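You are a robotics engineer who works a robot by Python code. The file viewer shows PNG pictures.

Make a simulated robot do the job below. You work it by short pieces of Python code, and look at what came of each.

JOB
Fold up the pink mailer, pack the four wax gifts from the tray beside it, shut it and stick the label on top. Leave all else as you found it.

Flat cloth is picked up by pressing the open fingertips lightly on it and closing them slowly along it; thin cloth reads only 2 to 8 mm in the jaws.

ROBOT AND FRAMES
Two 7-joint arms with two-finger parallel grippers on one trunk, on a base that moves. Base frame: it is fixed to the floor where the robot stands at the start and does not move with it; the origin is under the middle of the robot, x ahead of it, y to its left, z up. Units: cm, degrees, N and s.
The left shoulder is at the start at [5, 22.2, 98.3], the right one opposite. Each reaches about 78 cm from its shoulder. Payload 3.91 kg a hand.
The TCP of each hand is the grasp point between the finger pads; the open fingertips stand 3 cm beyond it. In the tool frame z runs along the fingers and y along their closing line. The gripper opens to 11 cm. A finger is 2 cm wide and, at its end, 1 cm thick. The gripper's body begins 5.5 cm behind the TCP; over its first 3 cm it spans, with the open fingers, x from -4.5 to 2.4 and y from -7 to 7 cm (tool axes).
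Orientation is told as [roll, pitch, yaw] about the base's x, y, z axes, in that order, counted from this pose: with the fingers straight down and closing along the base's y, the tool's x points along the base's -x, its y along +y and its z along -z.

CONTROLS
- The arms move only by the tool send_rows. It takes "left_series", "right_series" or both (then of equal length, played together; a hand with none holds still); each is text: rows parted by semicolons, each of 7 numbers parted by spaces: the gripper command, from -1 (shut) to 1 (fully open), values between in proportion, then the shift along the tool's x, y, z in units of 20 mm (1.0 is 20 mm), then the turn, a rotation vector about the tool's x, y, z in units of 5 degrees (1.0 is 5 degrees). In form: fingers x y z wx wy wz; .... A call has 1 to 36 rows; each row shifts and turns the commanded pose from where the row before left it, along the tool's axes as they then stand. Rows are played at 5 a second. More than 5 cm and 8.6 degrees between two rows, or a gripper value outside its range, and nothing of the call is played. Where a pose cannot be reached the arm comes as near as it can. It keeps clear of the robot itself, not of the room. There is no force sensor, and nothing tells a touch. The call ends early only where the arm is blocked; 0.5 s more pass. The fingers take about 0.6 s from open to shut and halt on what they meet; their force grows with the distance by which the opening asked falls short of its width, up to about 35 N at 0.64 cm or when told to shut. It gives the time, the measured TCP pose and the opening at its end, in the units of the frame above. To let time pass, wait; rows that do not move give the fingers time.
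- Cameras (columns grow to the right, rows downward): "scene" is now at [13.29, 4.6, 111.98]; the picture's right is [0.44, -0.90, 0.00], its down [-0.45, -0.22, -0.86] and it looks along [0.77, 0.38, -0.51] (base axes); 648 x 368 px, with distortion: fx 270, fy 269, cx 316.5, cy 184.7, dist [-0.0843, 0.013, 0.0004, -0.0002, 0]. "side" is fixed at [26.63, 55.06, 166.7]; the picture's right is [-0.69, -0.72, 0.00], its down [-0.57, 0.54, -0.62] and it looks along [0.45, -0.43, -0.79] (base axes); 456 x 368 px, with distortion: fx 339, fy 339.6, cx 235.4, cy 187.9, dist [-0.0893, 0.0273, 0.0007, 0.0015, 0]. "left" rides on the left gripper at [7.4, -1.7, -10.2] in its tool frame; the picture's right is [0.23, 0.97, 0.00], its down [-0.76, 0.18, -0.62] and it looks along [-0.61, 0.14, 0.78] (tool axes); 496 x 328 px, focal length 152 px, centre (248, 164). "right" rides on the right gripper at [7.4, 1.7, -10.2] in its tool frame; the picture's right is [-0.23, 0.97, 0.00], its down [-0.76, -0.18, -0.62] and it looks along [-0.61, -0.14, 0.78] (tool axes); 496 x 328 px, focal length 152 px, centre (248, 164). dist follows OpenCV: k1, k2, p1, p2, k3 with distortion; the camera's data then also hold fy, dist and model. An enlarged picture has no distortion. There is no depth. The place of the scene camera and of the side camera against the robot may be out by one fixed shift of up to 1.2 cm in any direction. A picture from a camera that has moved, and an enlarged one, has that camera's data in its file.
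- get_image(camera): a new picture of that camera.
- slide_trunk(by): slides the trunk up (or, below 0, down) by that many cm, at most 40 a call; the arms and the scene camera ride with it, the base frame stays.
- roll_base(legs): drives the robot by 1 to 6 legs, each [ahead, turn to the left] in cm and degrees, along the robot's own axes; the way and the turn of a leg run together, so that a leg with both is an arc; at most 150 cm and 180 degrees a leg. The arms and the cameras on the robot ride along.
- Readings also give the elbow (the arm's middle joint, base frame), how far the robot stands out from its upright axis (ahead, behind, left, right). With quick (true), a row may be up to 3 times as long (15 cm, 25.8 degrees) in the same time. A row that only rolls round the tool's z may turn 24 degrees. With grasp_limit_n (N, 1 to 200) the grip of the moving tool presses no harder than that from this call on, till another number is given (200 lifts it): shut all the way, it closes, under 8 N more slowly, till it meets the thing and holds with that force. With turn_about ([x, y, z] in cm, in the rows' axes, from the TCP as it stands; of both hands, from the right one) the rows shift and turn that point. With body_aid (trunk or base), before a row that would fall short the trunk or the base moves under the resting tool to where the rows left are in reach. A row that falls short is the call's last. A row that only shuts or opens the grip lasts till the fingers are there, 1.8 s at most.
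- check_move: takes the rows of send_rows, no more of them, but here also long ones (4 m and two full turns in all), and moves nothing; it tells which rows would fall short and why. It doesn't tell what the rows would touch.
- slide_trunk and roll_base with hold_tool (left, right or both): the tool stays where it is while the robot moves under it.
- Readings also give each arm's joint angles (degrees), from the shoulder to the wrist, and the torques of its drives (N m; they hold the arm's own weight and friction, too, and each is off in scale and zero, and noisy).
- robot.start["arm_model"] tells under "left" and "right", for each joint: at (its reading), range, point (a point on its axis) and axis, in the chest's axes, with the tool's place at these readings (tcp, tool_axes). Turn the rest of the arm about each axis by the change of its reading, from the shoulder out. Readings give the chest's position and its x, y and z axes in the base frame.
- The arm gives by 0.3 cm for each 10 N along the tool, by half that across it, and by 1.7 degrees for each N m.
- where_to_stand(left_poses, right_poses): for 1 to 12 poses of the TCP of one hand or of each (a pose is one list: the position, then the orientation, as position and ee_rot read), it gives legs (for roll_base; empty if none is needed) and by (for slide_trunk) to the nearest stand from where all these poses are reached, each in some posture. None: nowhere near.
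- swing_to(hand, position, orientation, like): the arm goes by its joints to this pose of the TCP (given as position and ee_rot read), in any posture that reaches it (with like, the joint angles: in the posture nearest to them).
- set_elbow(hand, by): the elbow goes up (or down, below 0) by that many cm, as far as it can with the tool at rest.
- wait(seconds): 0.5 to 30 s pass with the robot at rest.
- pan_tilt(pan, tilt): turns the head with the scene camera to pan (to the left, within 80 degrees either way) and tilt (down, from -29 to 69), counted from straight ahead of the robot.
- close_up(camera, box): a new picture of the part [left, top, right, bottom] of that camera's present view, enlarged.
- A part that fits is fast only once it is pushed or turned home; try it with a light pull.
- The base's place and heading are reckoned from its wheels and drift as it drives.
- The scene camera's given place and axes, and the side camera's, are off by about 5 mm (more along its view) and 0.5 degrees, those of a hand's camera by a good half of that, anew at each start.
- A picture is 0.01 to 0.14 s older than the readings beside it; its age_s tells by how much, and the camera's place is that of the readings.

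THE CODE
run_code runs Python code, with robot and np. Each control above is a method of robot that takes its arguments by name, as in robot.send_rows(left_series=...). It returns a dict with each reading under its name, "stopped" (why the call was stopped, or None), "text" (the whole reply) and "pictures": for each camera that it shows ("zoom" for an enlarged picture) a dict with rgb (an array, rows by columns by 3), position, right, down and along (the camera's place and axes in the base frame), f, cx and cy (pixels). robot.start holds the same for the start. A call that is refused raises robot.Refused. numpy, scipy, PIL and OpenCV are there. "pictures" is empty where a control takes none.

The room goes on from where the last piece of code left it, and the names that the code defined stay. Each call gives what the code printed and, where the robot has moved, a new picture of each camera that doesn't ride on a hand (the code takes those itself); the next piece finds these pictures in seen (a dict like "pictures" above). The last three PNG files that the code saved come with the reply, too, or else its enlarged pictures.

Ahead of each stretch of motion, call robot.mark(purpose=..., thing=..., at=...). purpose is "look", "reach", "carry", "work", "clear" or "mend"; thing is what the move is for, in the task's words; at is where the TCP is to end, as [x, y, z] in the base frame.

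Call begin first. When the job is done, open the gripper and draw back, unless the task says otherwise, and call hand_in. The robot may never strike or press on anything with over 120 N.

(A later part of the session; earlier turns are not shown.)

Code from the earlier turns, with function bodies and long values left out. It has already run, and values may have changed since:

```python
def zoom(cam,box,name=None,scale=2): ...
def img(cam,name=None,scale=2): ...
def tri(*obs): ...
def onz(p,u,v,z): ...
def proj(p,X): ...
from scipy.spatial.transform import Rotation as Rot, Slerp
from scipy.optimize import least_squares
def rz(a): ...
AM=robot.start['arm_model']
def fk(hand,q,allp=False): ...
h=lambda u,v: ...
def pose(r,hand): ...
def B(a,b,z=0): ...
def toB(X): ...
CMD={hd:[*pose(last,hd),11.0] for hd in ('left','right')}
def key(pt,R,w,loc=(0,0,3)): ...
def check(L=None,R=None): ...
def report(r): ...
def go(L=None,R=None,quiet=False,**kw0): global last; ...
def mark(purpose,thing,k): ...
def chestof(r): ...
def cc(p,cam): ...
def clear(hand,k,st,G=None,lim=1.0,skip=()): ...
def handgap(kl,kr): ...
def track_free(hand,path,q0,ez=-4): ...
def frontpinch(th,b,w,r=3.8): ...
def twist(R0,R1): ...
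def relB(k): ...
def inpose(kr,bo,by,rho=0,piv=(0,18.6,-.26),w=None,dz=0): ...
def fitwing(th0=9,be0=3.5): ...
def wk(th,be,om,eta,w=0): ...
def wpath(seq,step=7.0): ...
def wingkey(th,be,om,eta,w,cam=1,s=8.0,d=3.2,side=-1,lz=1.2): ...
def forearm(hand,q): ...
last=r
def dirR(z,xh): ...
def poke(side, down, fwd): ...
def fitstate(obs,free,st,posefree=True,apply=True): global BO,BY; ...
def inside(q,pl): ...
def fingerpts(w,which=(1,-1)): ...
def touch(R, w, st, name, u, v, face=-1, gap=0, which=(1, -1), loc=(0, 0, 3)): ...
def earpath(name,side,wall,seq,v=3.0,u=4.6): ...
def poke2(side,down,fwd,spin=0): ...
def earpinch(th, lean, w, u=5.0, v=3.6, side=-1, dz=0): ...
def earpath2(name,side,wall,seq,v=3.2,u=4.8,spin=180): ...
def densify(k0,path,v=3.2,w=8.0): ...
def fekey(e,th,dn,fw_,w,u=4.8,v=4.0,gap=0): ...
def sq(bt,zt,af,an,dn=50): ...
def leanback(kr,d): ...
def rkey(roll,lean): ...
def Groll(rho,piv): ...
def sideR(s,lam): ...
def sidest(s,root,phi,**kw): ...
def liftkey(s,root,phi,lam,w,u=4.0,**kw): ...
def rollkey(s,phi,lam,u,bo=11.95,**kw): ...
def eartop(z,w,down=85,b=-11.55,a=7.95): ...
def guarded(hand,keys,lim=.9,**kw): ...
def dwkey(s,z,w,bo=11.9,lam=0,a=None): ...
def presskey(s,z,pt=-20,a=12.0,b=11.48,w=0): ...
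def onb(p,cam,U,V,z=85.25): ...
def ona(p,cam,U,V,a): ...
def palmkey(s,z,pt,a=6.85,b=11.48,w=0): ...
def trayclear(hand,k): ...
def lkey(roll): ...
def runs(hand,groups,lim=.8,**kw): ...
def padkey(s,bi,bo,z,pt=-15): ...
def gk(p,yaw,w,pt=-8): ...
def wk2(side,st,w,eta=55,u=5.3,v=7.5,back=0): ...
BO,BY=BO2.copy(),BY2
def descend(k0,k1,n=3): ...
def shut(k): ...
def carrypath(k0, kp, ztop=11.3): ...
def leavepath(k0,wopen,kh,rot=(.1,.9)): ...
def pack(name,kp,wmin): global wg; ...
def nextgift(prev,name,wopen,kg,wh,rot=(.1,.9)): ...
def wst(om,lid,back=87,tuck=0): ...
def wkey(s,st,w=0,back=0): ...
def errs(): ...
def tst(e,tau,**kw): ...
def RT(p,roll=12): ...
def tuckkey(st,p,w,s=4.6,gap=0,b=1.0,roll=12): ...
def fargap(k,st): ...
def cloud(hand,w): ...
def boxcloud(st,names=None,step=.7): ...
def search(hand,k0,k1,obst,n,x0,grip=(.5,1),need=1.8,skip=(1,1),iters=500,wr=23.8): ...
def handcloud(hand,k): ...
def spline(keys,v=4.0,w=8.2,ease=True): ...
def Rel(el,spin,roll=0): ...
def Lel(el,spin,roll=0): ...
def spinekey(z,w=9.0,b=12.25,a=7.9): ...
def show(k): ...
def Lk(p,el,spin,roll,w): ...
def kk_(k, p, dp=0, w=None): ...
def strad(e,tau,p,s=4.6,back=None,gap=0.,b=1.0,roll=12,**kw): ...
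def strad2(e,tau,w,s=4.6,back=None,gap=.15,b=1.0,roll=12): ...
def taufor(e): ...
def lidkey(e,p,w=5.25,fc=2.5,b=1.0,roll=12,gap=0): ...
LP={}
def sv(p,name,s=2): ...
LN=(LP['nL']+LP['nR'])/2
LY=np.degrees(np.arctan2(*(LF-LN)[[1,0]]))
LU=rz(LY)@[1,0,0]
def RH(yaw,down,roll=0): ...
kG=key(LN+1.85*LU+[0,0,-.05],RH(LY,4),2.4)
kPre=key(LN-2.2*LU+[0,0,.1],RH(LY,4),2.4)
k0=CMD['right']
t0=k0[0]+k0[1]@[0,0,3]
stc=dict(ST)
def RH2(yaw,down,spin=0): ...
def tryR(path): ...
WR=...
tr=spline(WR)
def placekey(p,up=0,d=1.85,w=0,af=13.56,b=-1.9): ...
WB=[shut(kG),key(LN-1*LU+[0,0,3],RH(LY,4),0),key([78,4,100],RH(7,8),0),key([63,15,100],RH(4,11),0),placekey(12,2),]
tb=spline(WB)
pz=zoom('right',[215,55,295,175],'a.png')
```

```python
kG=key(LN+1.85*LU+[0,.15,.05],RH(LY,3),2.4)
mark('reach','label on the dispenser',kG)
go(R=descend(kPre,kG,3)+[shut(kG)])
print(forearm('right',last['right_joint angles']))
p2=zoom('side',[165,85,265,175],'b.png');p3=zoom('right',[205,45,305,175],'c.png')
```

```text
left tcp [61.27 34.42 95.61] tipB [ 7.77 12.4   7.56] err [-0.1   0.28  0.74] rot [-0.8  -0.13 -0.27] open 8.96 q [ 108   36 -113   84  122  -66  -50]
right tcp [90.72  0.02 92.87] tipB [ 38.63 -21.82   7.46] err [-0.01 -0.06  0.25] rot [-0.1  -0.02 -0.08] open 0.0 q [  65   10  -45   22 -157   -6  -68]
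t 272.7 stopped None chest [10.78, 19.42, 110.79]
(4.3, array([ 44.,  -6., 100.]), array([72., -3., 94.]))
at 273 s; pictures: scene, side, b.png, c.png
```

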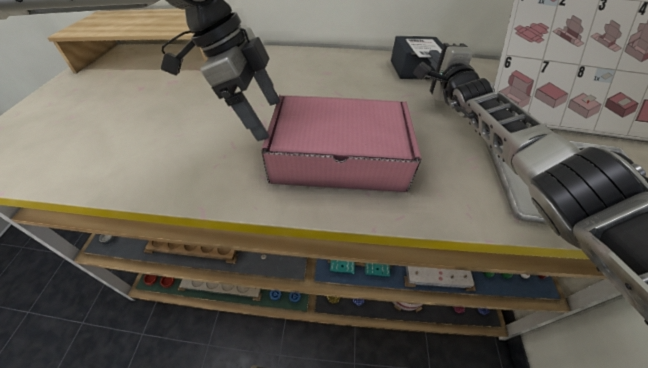

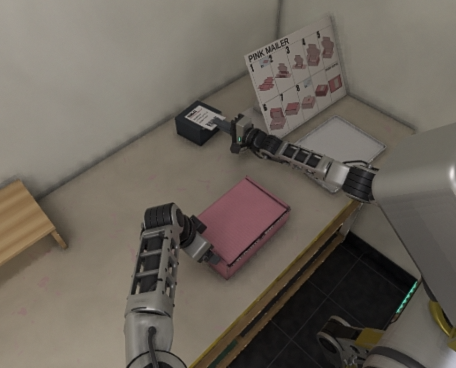

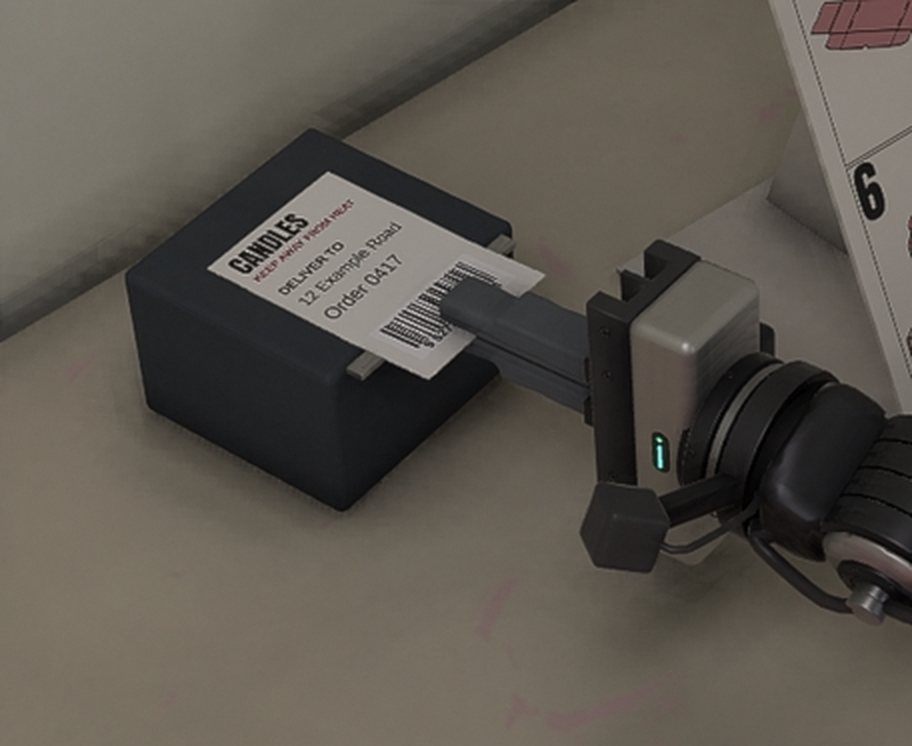

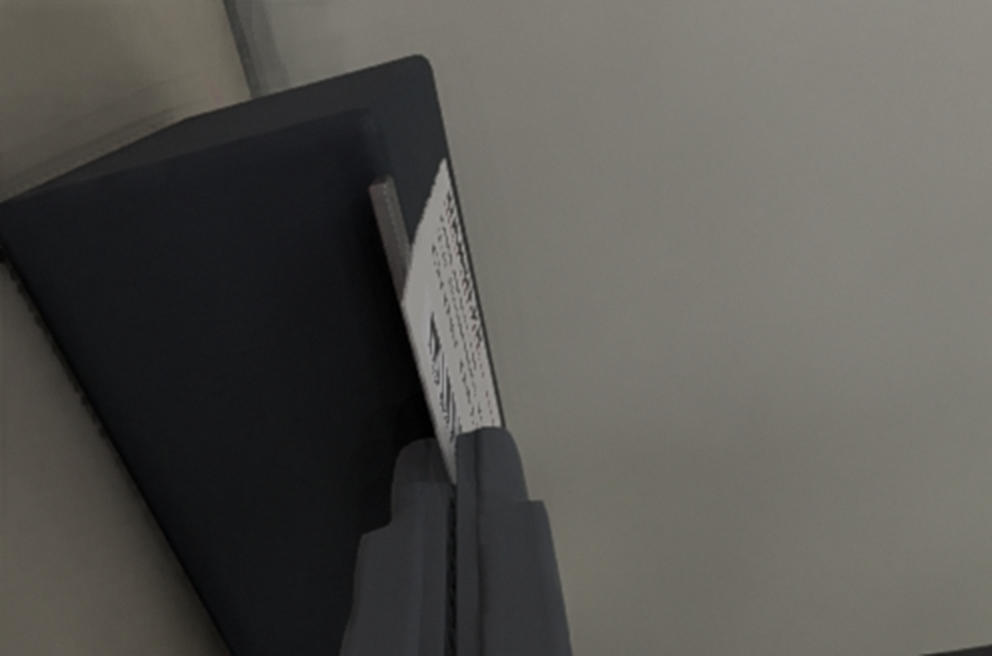

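```python
kG=shut(kG)
Pk=[key(LN+1.75*LU+[0,.1,1.1],RH(LY,5),0),key(LN+1.1*LU+[0,.1,2.8],RH(LY,6),0),key(LN-.5*LU+[0,.1,4.6],RH(LY,6),0),key(LN-3*LU+[0,.3,6.0],RH(LY,6),0),key(LN-4.5*LU+[0,.5,6.6],RH(LY,6),0)]
WB=[Pk[-1],key([78,4,101],RH(7,8),0),key([63,15,101],RH(4,11),0),placekey(12,3)]
tb=spline(WB);r=check(R=Pk+tb)
if 'short' not in r['text']:
    mark('work','label (peel it off the dispenser)',Pk[-1])
    ok=runs('right',[Pk[:2],Pk[2:]],lim=.8);report(last)
    print(forearm('right',last['right_joint angles']))
p1=zoom('scene',[380,0,500,100],'a.png');p2=zoom('side',[165,75,275,175],'b.png');p3=zoom('right',[170,30,320,175],'c.png')
```

```text
check: every row is in reach
[ 37.98 -22.06   9.96] err [ 0.08 -0.15  0.01] open 0.0 0.0
[ 32.45 -22.03  13.92] err [0.09 0.2  0.16] open 0.0 0.0
left tcp [61.27 34.43 95.61] tipB [ 7.77 12.41  7.56] err [-0.1   0.29  0.74] rot [-0.8  -0.13 -0.27] open 8.96 q [ 108   36 -114   84  122  -66  -51]
right tcp [84.57 -0.46 99.48] tipB [ 32.45 -22.03  13.92] err [0.09 0.2  0.16] rot [ 0.    0.   -0.18] open 0.0 q [  48   19  -23   70 -164   27  -76]
t 274.6 stopped None chest [10.62, 19.39, 110.82]
(5.5, array([ 39., -11.,  93.]), array([ 66.,  -4., 101.]))
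at 275 s; pictures: scene, side, a.png, b.png, c.png
```

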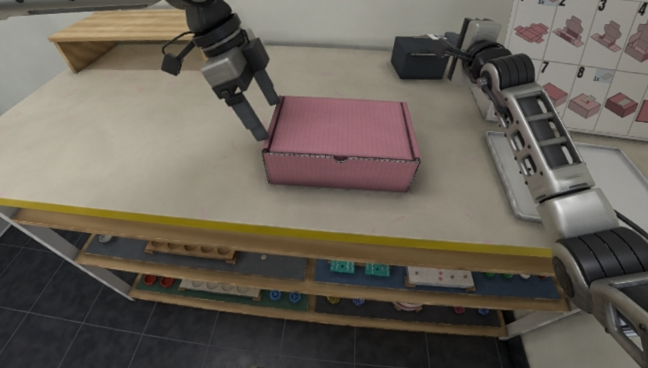

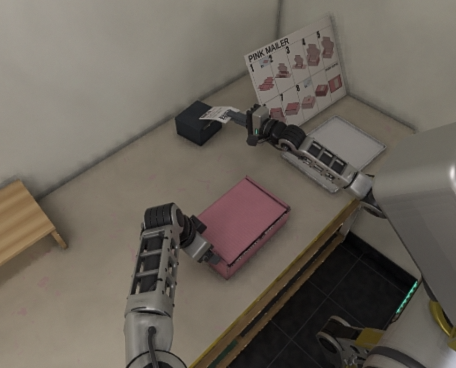

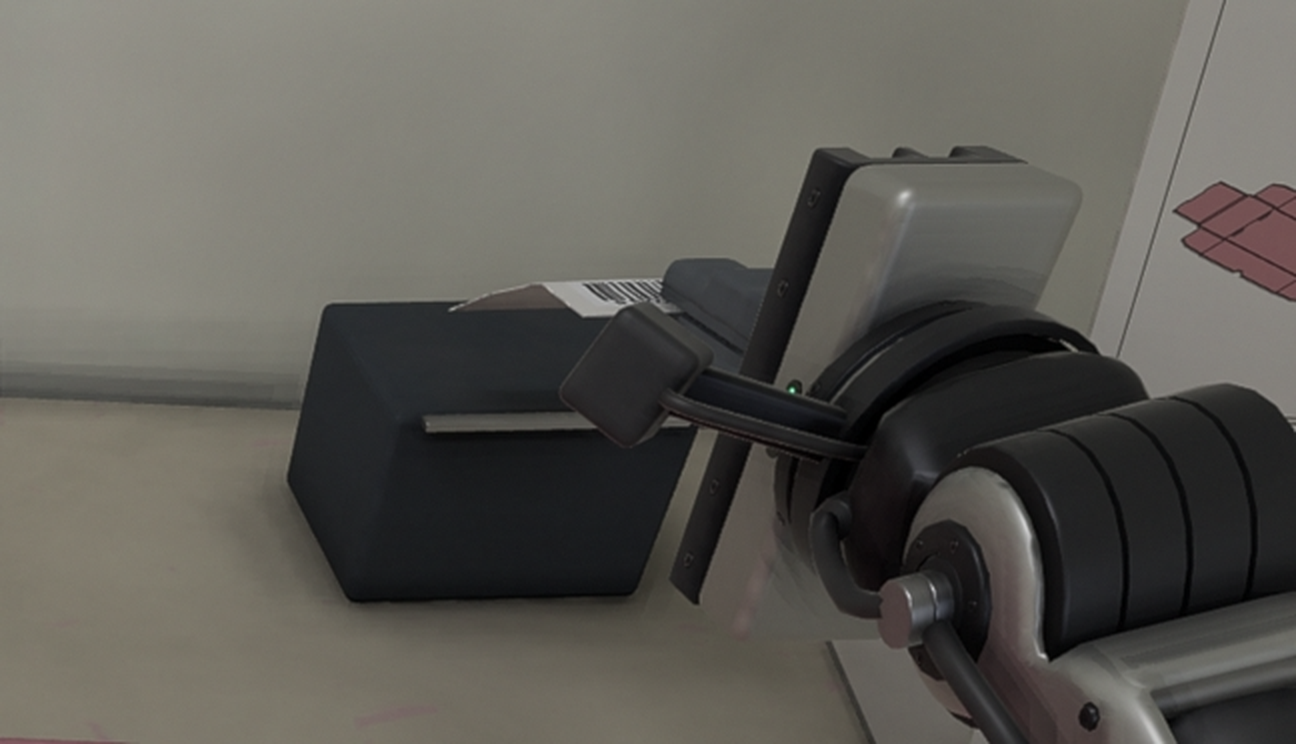

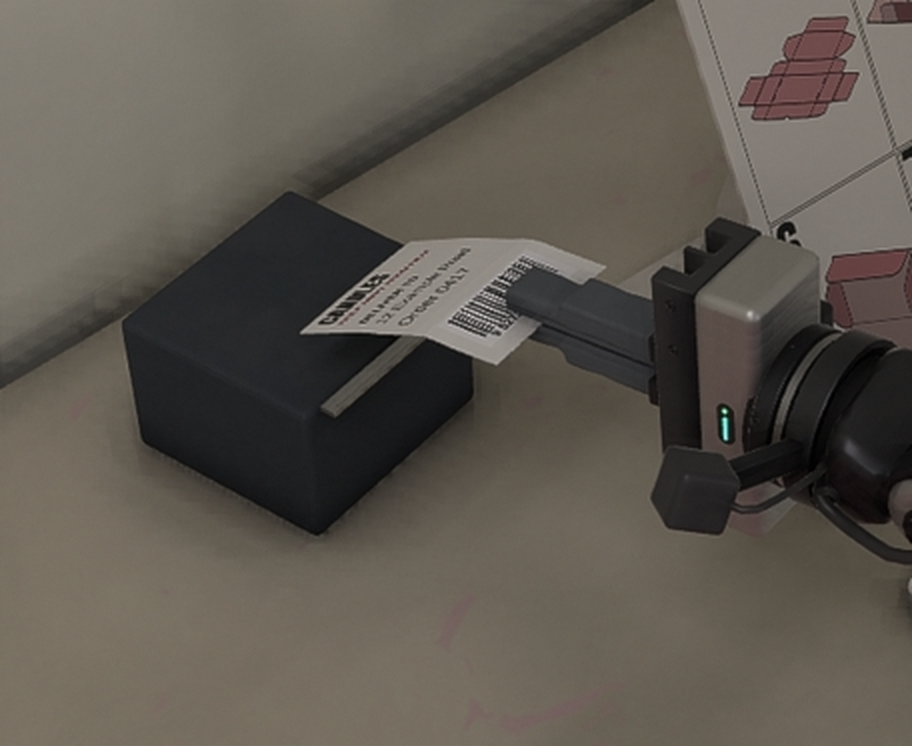

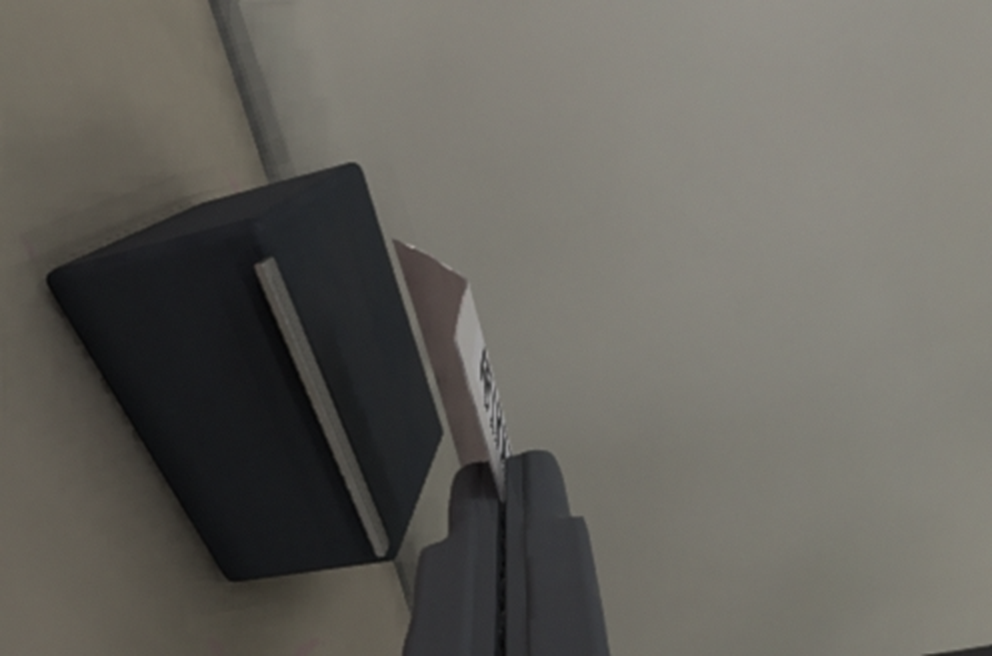

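```python
P_,R_=pose(last,'right');LT_={}
for nm,s_,r_,c_ in [('nL',(496,364),(454,341),(580,317)),('h1L',(420,336),(467,282),(540,283)),('fL',(300,333),(393,238),(447,312))]:
    X,e=tri((cc(p2,'side'),*h(*s_)),(cc(p3,'right'),*h(*r_)),(cc(p1,'scene'),*h(*c_)));LT_[nm]=R_.T@(X-P_);print(nm,X.round(2),e,'tool',LT_[nm].round(2))
for nm,s_,ref in [('nR',(607,269),'nL'),('h1R',(535,240),'h1L'),('fR',(410,242),'fL')]:
    z=(P_+R_@LT_[ref])[2];X=onz(cc(p2,'side'),*h(*s_),z);LT_[nm]=R_.T@(X-P_);print(nm,X.round(2),LT_[nm].round(2))
print(np.linalg.norm(LT_['h1L']-LT_['nL']),np.linalg.norm(LT_['h1L']-LT_['fL']))
p1=zoom('scene',[240,70,450,200],'a.png');p2=zoom('side',[170,160,310,290],'b.png')
```

```text
nL [84.84  3.65 99.32] [0.12, 0.09, 0.03] tool [ 4.   -0.06  0.97]
h1L [88.62  4.28 98.92] [0.03, 0.08, 0.09] tool [ 3.98 -0.06  4.83]
fL [95.19  5.52 95.67] [0.1, 0.11, 0.07] tool [ 4.08 -2.58 11.82]
nR [86.04 -3.87 99.32] [-3.62 -0.07  0.88]
h1R [89.86 -3.36 98.92] [-3.76 -0.06  4.75]
fR [96.6  -2.06 95.67] [-3.63 -2.57 11.92]
3.853395548406893 7.432970990847284
at 275 s; pictures: a.png, b.png
```

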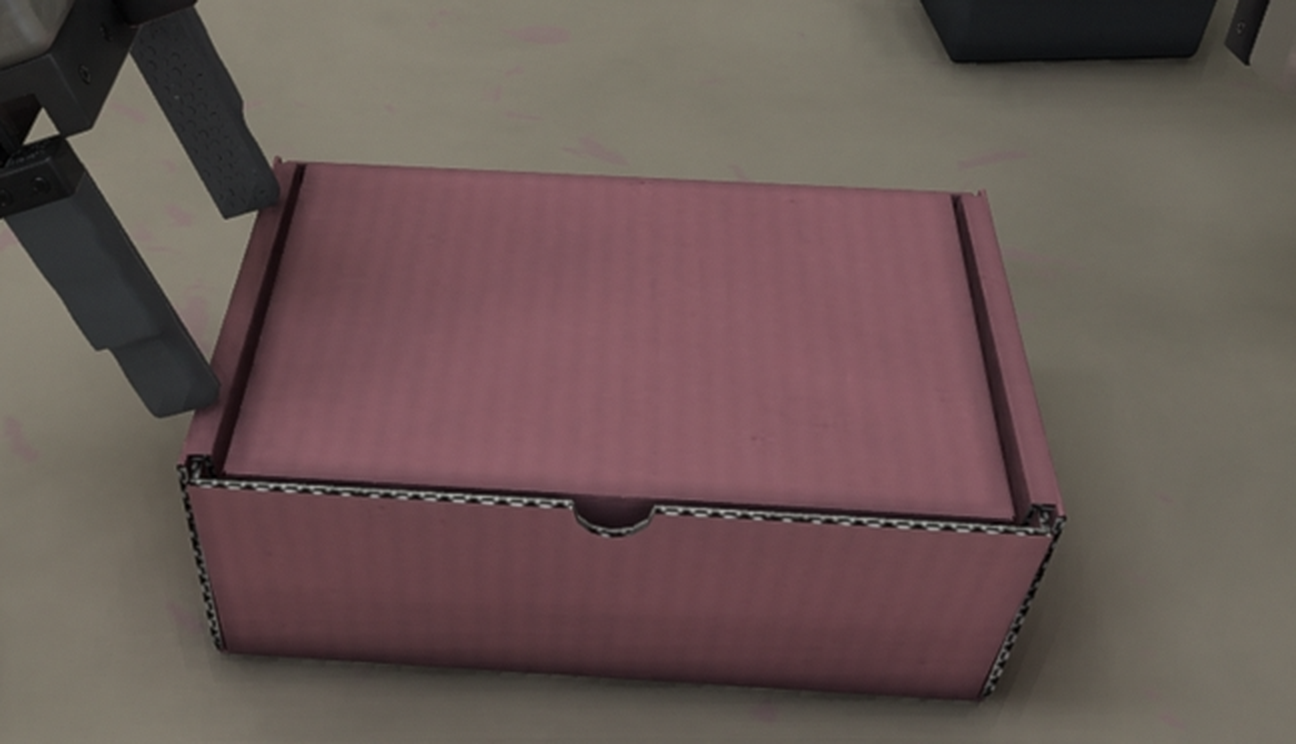

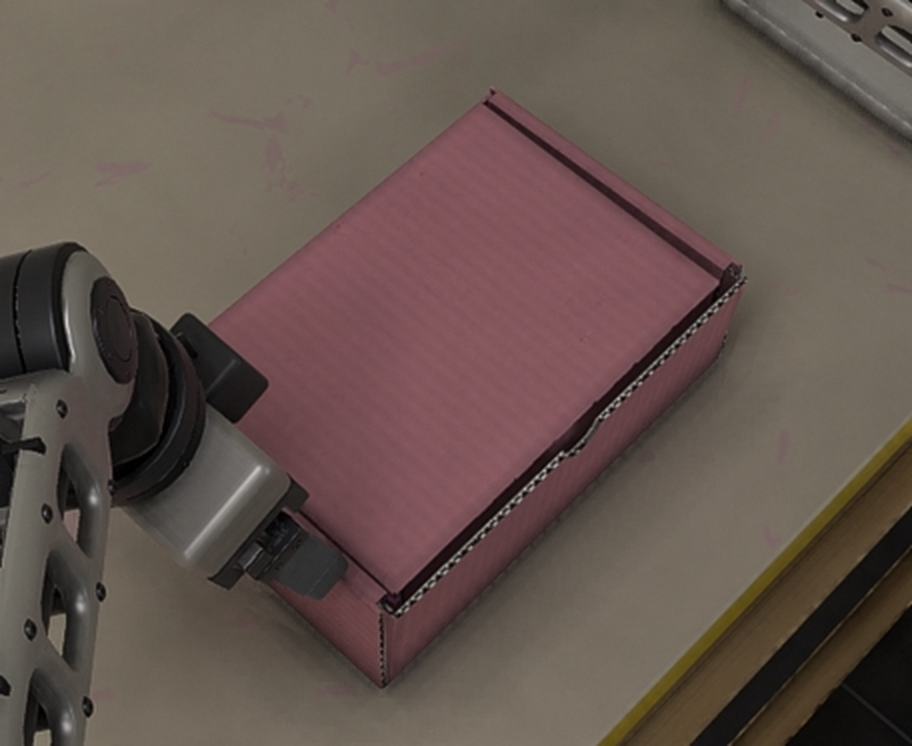

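```python
for nm,a,b in [('BR',(952,194),(483,104)),('FR',(1013,517),(719,281)),('FL',(226,473),(395,592))]:
    X,e=tri((cc(p1,'scene'),*h(*a)),(cc(p2,'side'),*h(*b)));print(nm,toB(X).round(2),e)
ZL=7.72
def laykey(hh,p=10,w=0,af=13.56,b=-1.9):
    # fingertip hh above the lid, the label's far edge at af
    h1=hh-1.8*np.sin(np.radians(p));hor=1.8*np.cos(np.radians(p))+np.sqrt(7.5**2-min(h1,3.8)**2)
    return key(B(af-hor,b-.18,ZL+hh),RH(BY,p),w)
WB=[CMD['right'],key([78,4,101],RH(7,8),0),key([66,14.5,101],RH(4,10),0),laykey(5.6)]
tb=spline(WB);lay=[laykey(4.2),laykey(3.2),laykey(2.3),laykey(1.85)]
def track_lim(hand,path,q0,ez=5):
    chest,hd=chestof(last);m=AM[hand];lo,hi=np.array(m['range'],float).T;q=np.array(q0,float);out=[]
    for k in path:
        Pc=rz(-hd)@(k[0]-chest);Rc=rz(-hd)@k[1];qp=q.copy()
        def f(q):
            p,r,pts=fk(hand,q,True);return np.r_[p-Pc,Rot.from_matrix(r@Rc.T).as_rotvec()*30,(pts[3][2]-ez)*.01,(q-qp)*.003]
        o_=least_squares(f,np.clip(q,lo+1.5,hi-1.5),bounds=(lo+1,hi-1),max_nfev=60);q=o_.x;out.append((round(float(np.linalg.norm(o_.fun[:6])),1),q.round().astype(int)))
    return out
for k,(e,q) in zip(tb+lay,track_lim('right',tb+lay,last['right_joint angles'])):
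    print(toB(k[0]+k[1]@[0,0,3]).round(1),'far',toB(k[0]+k[1]@[.18,-2.57,11.87]).round(1),clear('right',k,stc,lim=2.0),e,q,forearm('right',q))
r=check(R=tb+lay)
```

```text
BR [ 14.95 -10.86   7.8 ] [0.03, 0.03]
FR [  0.08 -10.78   7.32] [0.01, 0.01]
FL [ 0.14 10.71  7.3 ] [0.01, 0.01]
[ 29.1 -20.9  14.5] far [ 37.5 -19.7  10.9] [] 0.7 [  40   -4    9   81 -163   40 -114] (3.5, array([37., -0., 89.]), array([ 63.,  -3., 102.]))
[ 25.8 -19.3  15.2] far [ 34.2 -18.4  11.5] [] 2.2 [  35   -9   12   91 -163   45 -118] (3.6, array([35.,  2., 88.]), array([ 59.,  -3., 102.]))
[ 22.8 -17.4  15.8] far [ 31.2 -16.6  12. ] [] 3.7 [  32  -22   21   99 -163   49 -132] (4.8, array([32.,  8., 88.]), array([ 56.,  -1., 101.]))
[ 20.  -15.1  16.2] far [ 28.4 -14.4  12.4] [] 5.2 [  27  -22   16  106 -163   50 -128] (5.5, array([30.,  8., 87.]), array([ 54.,  -0., 102.]))
[ 17.4 -12.5  16.5] far [ 25.8 -11.9  12.5] [] 6.8 [  21  -22   11  112 -163   50 -126] (6.2, array([28.,  9., 86.]), array([ 51.,   1., 101.]))
[14.9 -9.9 16.4] far [23.2 -9.3 12.4] [] 8.3 [  15  -22    7  116 -163   49 -124] (6.6, array([25.,  9., 85.]), array([ 49.,   2., 100.]))
[12.3 -7.3 15.9] far [20.6 -6.9 11.9] [] 9.7 [   9  -22    2  120 -163   47 -123] (7.3, array([22.,  9., 84.]), array([46.,  4., 99.]))
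[ 9.6 -5.  15.1] far [17.9 -4.7 11. ] [] 10.8 [   1  -22   -3  124 -163   42 -124] (7.8, array([18.,  9., 83.]), array([43.,  5., 98.]))
[ 6.8 -3.  13.9] far [15.  -2.8  9.9] [] 11.5 [  -9  -22   -9  126 -163   34 -126] (7.1, array([14.,  9., 83.]), array([40.,  7., 95.]))
[ 5.3 -2.1 13.3] far [13.6 -1.9  9.2] [] 11.8 [ -14  -22  -12  127 -163   30 -128] (7.3, array([11.,  9., 84.]), array([38.,  8., 94.]))
[ 5.3 -2.1 11.9] far [13.6 -1.9  7.8] [] 11.3 [ -15  -22  -12  126 -163   27 -128] (6.8, array([11.,  9., 84.]), array([38.,  9., 93.]))
[ 4.9 -2.1 10.9] far [13.2 -1.9  6.8] [] 10.9 [ -18  -22  -13  125 -163   24 -129] (6.5, array([ 9.,  9., 84.]), array([37.,  9., 92.]))
[ 4.6 -2.1 10. ] far [12.8 -1.9  5.9] ['f-/front 1.7', 'f-/lid 1.3', 'f-/tuck 1.7'] 10.5 [ -19  -22  -14  125 -163   22 -130] (6.7, array([ 9.,  9., 84.]), array([37., 10., 92.]))
[ 4.4 -2.1  9.6] far [12.7 -1.9  5.5] ['f+/lid 2.0', 'f-/front 1.3', 'f-/lid 0.9', 'f-/tuck 1.2'] 10.3 [ -20  -22  -14  125 -163   22 -130] (6.8, array([ 8.,  9., 84.]), array([36., 10., 91.]))
check: right hand would fall short: row 1, 2, 3, 4, 5, 6, 7, 8, 9, 10 (row 1: joint 5 at its end (1 is at the shoulder); short by 1.7 cm and 1.0 degrees; another posture of the arm reaches the last pose; with body_aid the robot looks for a place from which the rows are in reach)
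at 275 s; pictures: scene, side
```

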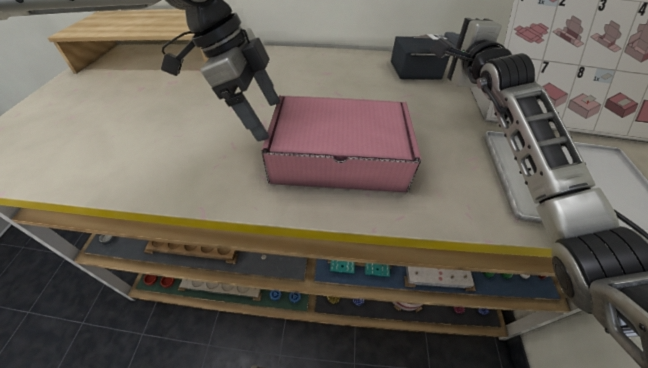

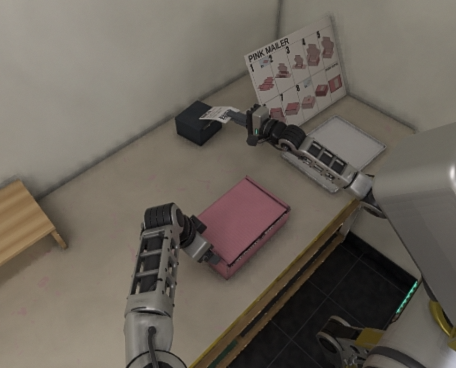

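```python
def farpt(k):
    # label's far edge, drooping
    return k[0]+k[1]@[.18,-2.4,11.9]
cands={}
for dn in (18,26,34):
  for yw in (8,-4):
    WB=[CMD['right'],key([81,2,102],RH(yw,dn),0),key([70,11,104],RH(yw,dn),0),key([62,17,101.5],RH(2,10+(dn-10)*.35),0),laykey(5.6)]
    tb=spline(WB);cands[dn,yw]=tb;print(dn,yw,len(tb),round(min(farpt(k)[2] for k in tb[:-1]),1),tryR(tb+lay))
for ez in (-5,5,12):
    print(ez,track_free('right',[laykey(1.85)],[90,30,-90,125,-150,70,-20],ez))
```

```text
18 8 10 95.9 right hand would fall short: row 1, 2, 3, 4, 5, 6, 7, 8, 9 (row 1: joint 5 at its end (1 is at the shoulder); 
18 -4 11 95.8 right hand would fall short: row 1, 2, 3, 4, 5 (row 1: joint 5 at its end (1 is at the shoulder); short by 2.1
26 8 11 95.6 every row is in reach
26 -4 11 95.7 right hand would fall short: row 1, 2, 3, 4, 5 (row 1: joint 5 at its end (1 is at the shoulder); short by 1.8
34 8 12 94.9 every row is in reach
34 -4 12 94.9 right hand would fall short: row 1, 2, 3, 4, 5, 6, 7 (row 1: joint 5 at its end (1 is at the shoulder); short 
-5 [(0.0, array([  81,   18, -109,  123, -185,  105,   17]))]
5 [(0.0, array([ 102,    7, -127,  123, -167,  103,   41]))]
12 [(0.0, array([ 117,   -7, -139,  123, -152,   96,   61]))]
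at 275 s; pictures: scene, side
```

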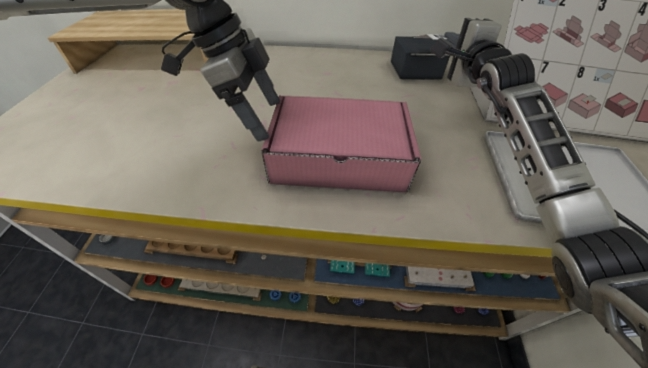

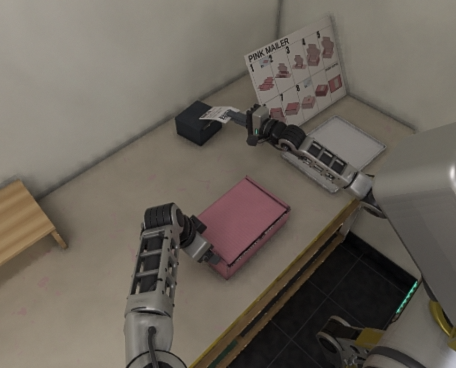

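```python
ZL=7.76
def laykey(hh,p=15,w=0,af=13.5,b=-1.9):
    h1=min(hh-1.8*np.sin(np.radians(p)),4.25);ch=7.58-.15*h1/4.25;hor=1.8*np.cos(np.radians(p))+np.sqrt(ch**2-h1**2)
    return key(B(af-hor,b-.18,ZL+hh),RH(BY,p),w)
lay=[laykey(4.7),laykey(3.6),laykey(2.6),laykey(1.9),laykey(1.65)]
for dn,yw in [(30,14),(32,12),(28,10)]:
    WB=[CMD['right'],key([82,3,103],RH(yw,dn),0),key([71,12,105],RH(yw,dn),0),key([62.5,17.5,102.5],RH(5,21),0),laykey(6.2)]
    tb=spline(WB);cands[dn,yw]=tb;print(dn,yw,len(tb),[round(farpt(k)[2],1) for k in tb],tryR(tb+lay),min(handgap(CMD['left'],k) for k in tb))
tb=cands[30,14]
for k,(e,q) in zip(tb+lay,track_lim('right',tb+lay,last['right_joint angles'],8)):
    print(toB(k[0]+k[1]@[0,0,3]).round(1),'far',toB(farpt(k)).round(1),clear('right',k,stc,lim=1.5),e,q,forearm('right',q))
```

```text
30 14 12 [np.float64(95.9), np.float64(96.0), np.float64(96.3), np.float64(97.0), np.float64(97.6), np.float64(98.1), np.float64(98.4), np.float64(98.6), np.float64(98.3), np.float64(97.4), np.float64(95.6), np.float64(94.6)] every row is in reach 8.8
32 12 12 [np.float64(95.8), np.float64(95.8), np.float64(96.0), np.float64(96.6), np.float64(97.2), np.float64(97.8), np.float64(98.2), np.float64(98.4), np.float64(98.3), np.float64(97.4), np.float64(95.6), np.float64(94.6)] every row is in reach 8.8
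28 10 11 [np.float64(96.0), np.float64(96.3), np.float64(96.9), np.float64(97.6), np.float64(98.2), np.float64(98.6), np.float64(98.8), np.float64(98.5), np.float64(97.5), np.float64(95.7), np.float64(94.6)] every row is in reach 8.8
[ 31.  -21.5  15. ] far [ 39.  -20.2  10.6] [] 0.0 [  59   31  -46   74 -157   35  -57] (10.2, array([ 40., -16.,  98.]), array([ 65.,  -3., 105.]))
[ 29.6 -20.7  16.2] far [ 37.  -19.3  10.8] [] 0.0 [  74   38  -66   77 -144   40  -50] (16.1, array([ 41., -19., 105.]), array([ 65.,  -3., 110.]))
[ 27.7 -19.4  17.4] far [ 34.3 -17.9  11.1] [] 0.0 [  86   40  -80   80 -130   44  -49] (20.6, array([ 41., -19., 109.]), array([ 64.,  -2., 113.]))
[ 25.  -17.1  18.5] far [ 31.  -15.5  11.7] [] 0.0 [  95   40  -88   85 -123   48  -46] (24.0, array([ 41., -19., 113.]), array([ 62.,   0., 116.]))
[ 22.4 -14.6  19.2] far [ 28.3 -13.   12.3] [] 0.0 [ 100   41  -94   92 -123   50  -38] (25.7, array([ 40., -20., 115.]), array([ 59.,   2., 116.]))
[ 19.7 -12.1  19.6] far [ 25.7 -10.5  12.8] [] 0.0 [ 103   40  -97   99 -127   53  -29] (26.6, array([ 40., -19., 116.]), array([ 56.,   5., 116.]))
[17.  -9.8 19.7] far [23.3 -8.3 13.2] [] 0.0 [ 105   39  -99  106 -134   58  -18] (26.4, array([ 41., -19., 117.]), array([ 53.,   7., 116.]))
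[14.2 -7.5 19.6] far [20.8 -6.3 13.3] [] 0.0 [ 107   36 -100  113 -139   65   -7] (26.2, array([ 41., -18., 118.]), array([ 49.,  10., 116.]))
[11.4 -5.5 19.1] far [18.3 -4.6 13.1] [] 0.0 [ 107   31 -102  118 -145   75    3] (24.4, array([ 42., -15., 118.]), array([ 46.,  13., 114.]))
[ 8.7 -3.8 17.7] far [16.1 -3.2 12.1] [] 0.0 [ 106   25 -105  122 -150   85   13] (21.8, array([ 44., -13., 118.]), array([ 43.,  15., 111.]))
[ 6.6 -2.6 15.3] far [14.4 -2.3 10.4] [] 0.0 [ 104   19 -111  124 -157   94   23] (18.1, array([ 45., -10., 117.]), array([ 40.,  17., 107.]))
[ 5.7 -2.1 14. ] far [13.6 -1.9  9.3] [] 0.0 [ 104   15 -115  124 -160   98   29] (16.4, array([ 45.,  -8., 117.]), array([ 39.,  18., 105.]))
[ 5.7 -2.1 12.5] far [13.6 -1.9  7.8] [] 0.0 [ 105   13 -119  124 -160   97   32] (15.2, array([ 45.,  -7., 117.]), array([ 39.,  18., 103.]))
[ 5.  -2.1 11.4] far [13.  -1.9  6.7] [] 0.0 [ 105   11 -121  124 -160   98   36] (14.5, array([ 45.,  -6., 117.]), array([ 38.,  18., 102.]))
[ 4.6 -2.1 10.4] far [12.5 -1.9  5.7] [] 0.0 [ 105    9 -124  124 -160   98   39] (13.4, array([ 45.,  -5., 117.]), array([ 38.,  18., 101.]))
[ 4.4 -2.1  9.7] far [12.3 -1.9  5. ] ['f-/lid 1.1'] 0.0 [ 106    8 -126  124 -160   98   41] (13.0, array([ 45.,  -4., 118.]), array([ 38.,  18., 101.]))
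[ 4.3 -2.1  9.4] far [12.3 -1.9  4.8] ['f-/front 1.4', 'f-/lid 0.8', 'f-/tuck 1.4'] 0.0 [ 106    7 -127  124 -159   98   42] (12.7, array([ 45.,  -4., 118.]), array([ 37.,  18., 100.]))
at 275 s; pictures: scene, side
```

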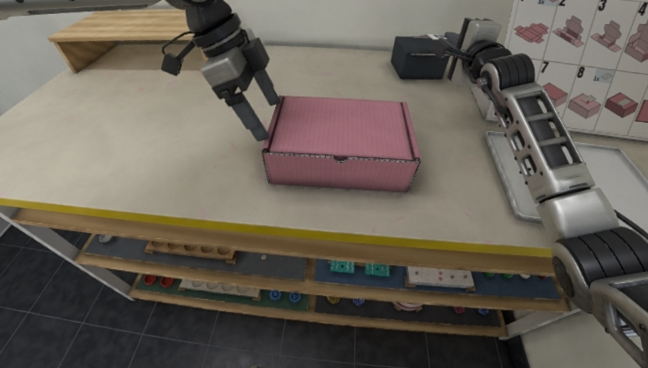

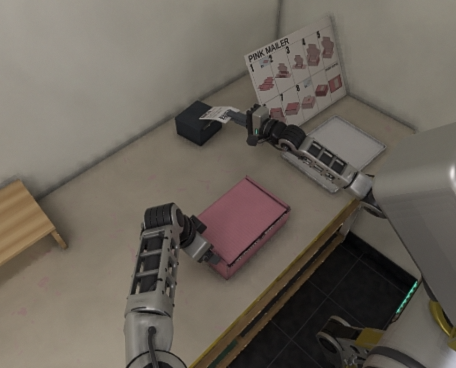

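```python
mark('carry','label (onto the lid)',lay[-1])
go(R=tb)
p1=zoom('scene',[240,40,450,190],'a.png');p2=zoom('side',[170,160,310,290],'b.png');p3=zoom('right',[130,20,330,175],'c.png')
```

```text
left tcp [61.27 34.42 95.6 ] tipB [ 7.77 12.4   7.55] err [-0.1   0.28  0.73] rot [-0.8  -0.13 -0.27] open 8.96 q [ 109   36 -113   84  123  -66  -50]
right tcp [ 57.09  18.73 100.05] tipB [ 5.79 -2.03 14.04] err [0.12 0.06 0.06] rot [ 0.01 -0.3  -0.24] open 0.01 q [  98   17 -109  124 -164  100   22]
t 277.5 stopped None chest [10.57, 19.49, 110.57]
at 278 s; pictures: scene, side, a.png, b.png, c.png
```

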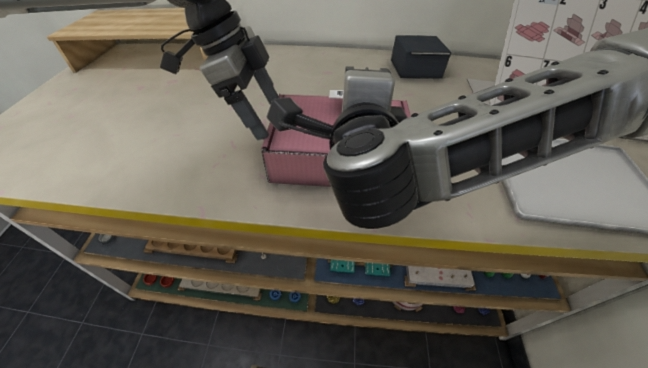

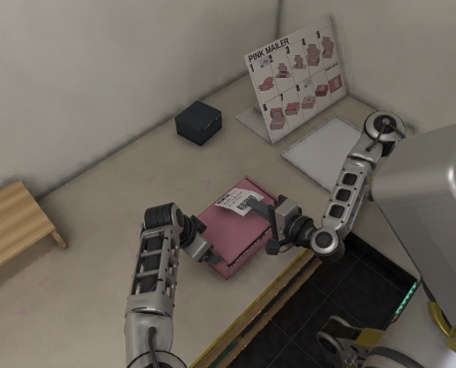

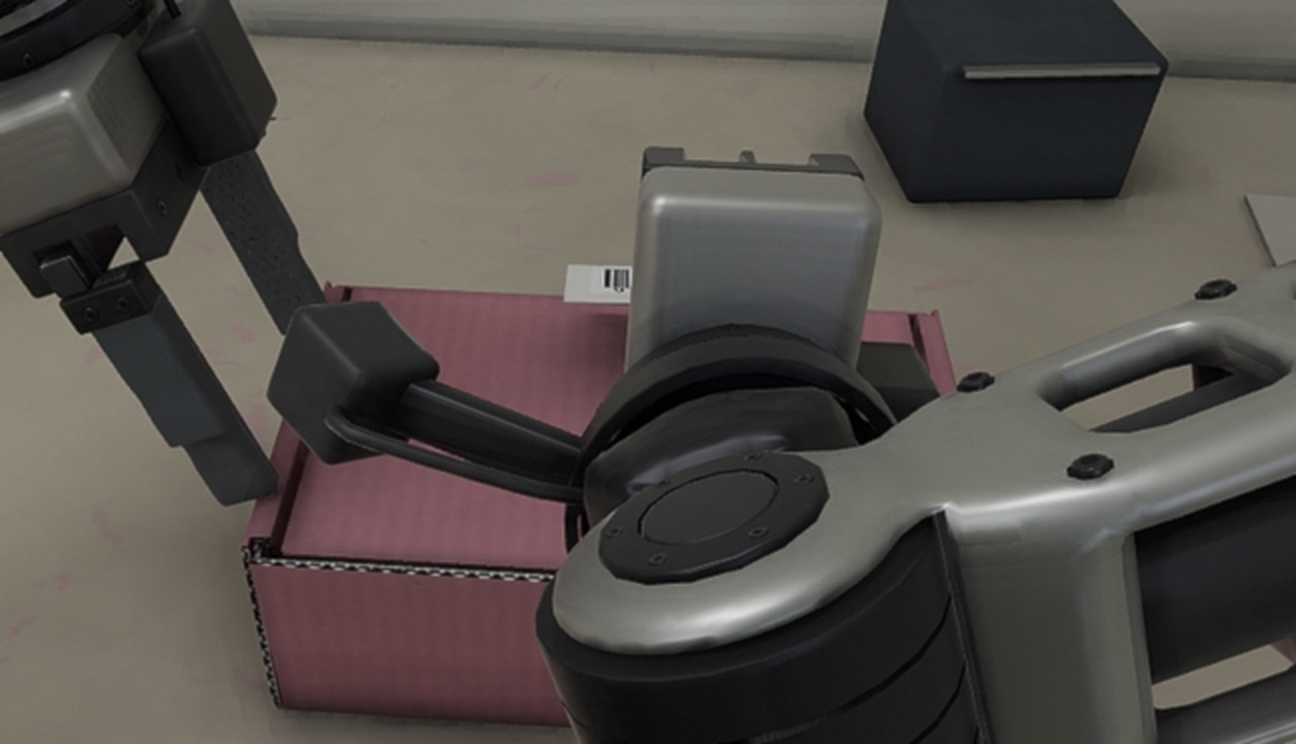

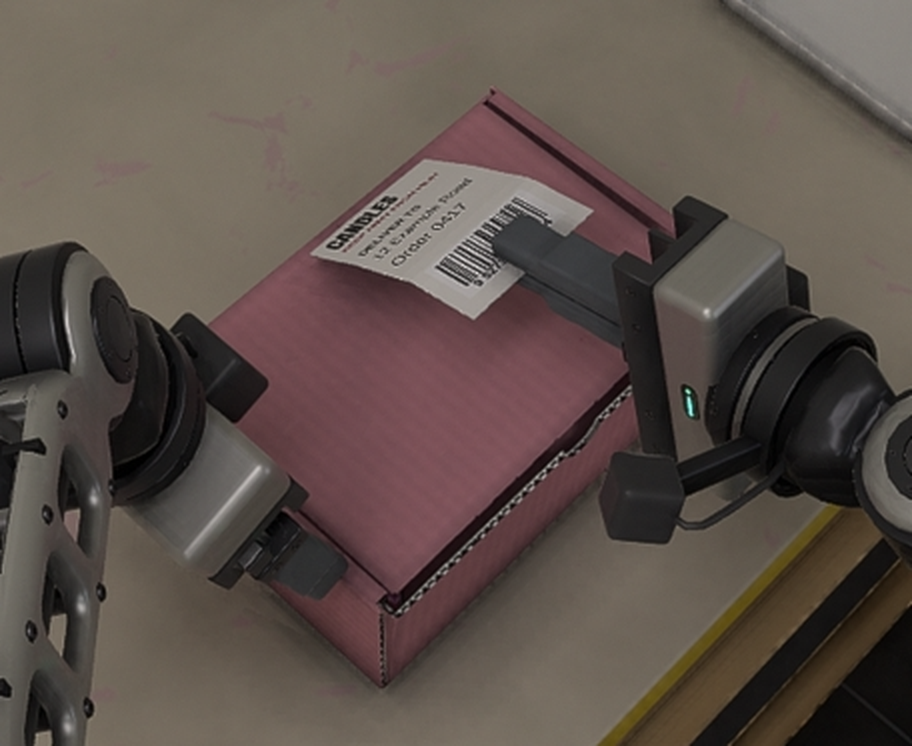

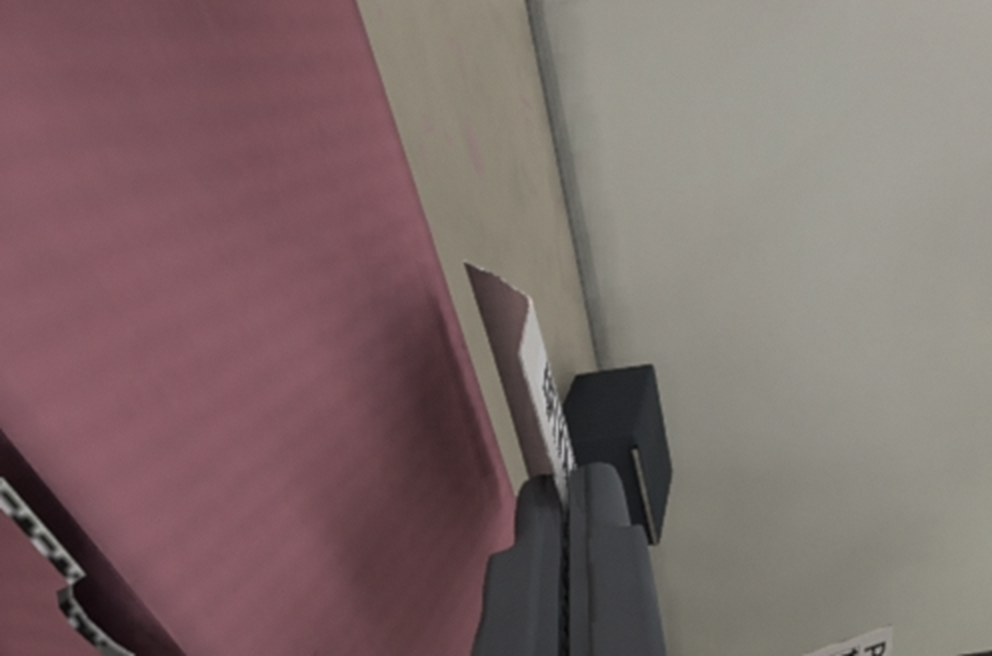

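```python
X,e=tri((cc(p2,'side'),*h(310,253)),(cc(p3,'right'),*h(464,263)));print('fL',toB(X).round(2),e,'fR',toB(onz(cc(p2,'side'),*h(425,159),X[2])).round(2))
X,e=tri((cc(p2,'side'),*h(474,319)),(cc(p3,'right'),*h(519,352)),(cc(p1,'scene'),*h(563,301)));print('nL',toB(X).round(2),e,'nR',toB(onz(cc(p2,'side'),*h(594,210),X[2])).round(2))
def presskey(a,z,w=0,b=-1.9,dn=84): return key(B(a,b,z),poke2(1,dn,0,180),w)
lay=[laykey(4.6,af=13.45),laykey(3.5,af=13.45),laykey(2.5,af=13.45),laykey(1.85,af=13.45),laykey(1.65,af=13.45)]
WL=[CMD['left'],spinekey(10.5,w=8,b=11.6),presskey(10,12.3,3,5,77),presskey(11.6,10.8,0,-1.2,83),presskey(11.7,9.2)]
tl=spline(WL);pr=[presskey(11.7,8.0),presskey(11.7,7.3)]
for k in tl+pr: print(show(k)[0],round(k[2],1),clear('left',k,stc,lim=1.0),handgap(k,lay[-1]))
r=check(R=lay);r=check(L=tl+pr)
```

```text
fL [13.96  2.04  9.1 ] [0.07, 0.07] fR [13.93 -5.61  9.1 ]
nL [ 3.84  2.16 14.42] [0.05, 0.08, 0.05] nR [ 3.88 -5.57 14.42]
[7.89, 11.63, 10.44] 8.0 [] 9.5
[8.82, 8.73, 12.07] 5.3 [] 9.1
[9.89, 5.37, 12.29] 3.2 [] 6.5
[10.86, 1.95, 12.28] 1.8 [] 5.3
[11.59, -1.15, 10.87] 0.0 [] 6.1
[11.7, -1.9, 9.2] 0.0 [] 5.8
[11.7, -1.9, 8.0] 0.0 ['f+/lid 0.2', 'f-/lid 0.2'] 5.6
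[11.7, -1.9, 7.3] 0.0 ['f+/lid -0.1', 'f-/lid -0.0'] 5.3
check: every row is in reach
check: every row is in reach
at 278 s; pictures: scene, side
```

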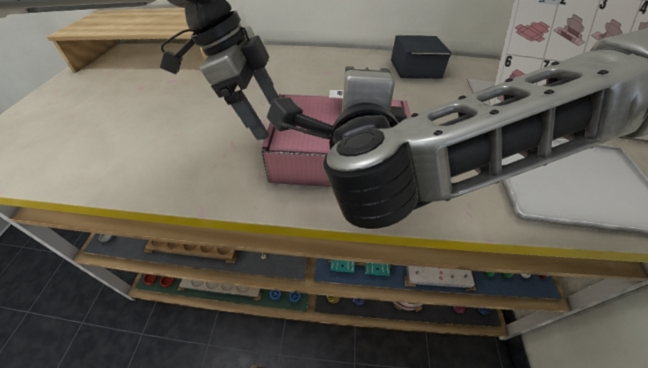

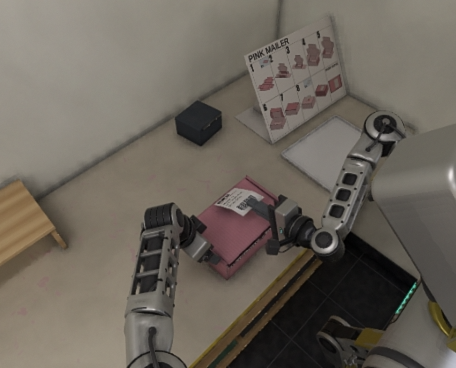

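```python
def lk(a,hh,p=15,w=0,b=-2.2): return key(B(a,b,ZL+hh),RH(BY,p),w)
lay=[lk(5.25,5.2),lk(4.95,4.1),lk(4.55,2.9),lk(4.3,2.0),lk(4.22,1.65),lk(4.22,1.65)]
r=check(L=tl,R=lay)
if 'short' not in r['text']:
    mark('carry','label (lay it on the lid)',lay[-1])
    go(L=tl,R=lay)
p1=zoom('scene',[240,40,450,190],'a.png');p2=zoom('side',[170,160,310,290],'b.png');p3=zoom('right',[130,20,330,175],'c.png')
```

```text
check: every row is in reach
left tcp [65.67 19.64 97.55] tipB [11.5  -1.81  9.32] err [-0.2   0.09  0.12] rot [-0.1  -0.   -0.04] open 0.0 q [ 106   -1 -112   51  121  -80  -44]
right tcp [55.62 18.46 95.53] tipB [ 4.31 -2.23  9.5 ] err [ 0.09 -0.02  0.09] rot [-0.1   0.1  -0.14] open 0.01 q [  99   11 -121  124 -165  101   34]
t 279.9 stopped None chest [10.67, 19.31, 110.89]
at 280 s; pictures: scene, side, a.png, b.png, c.png
```

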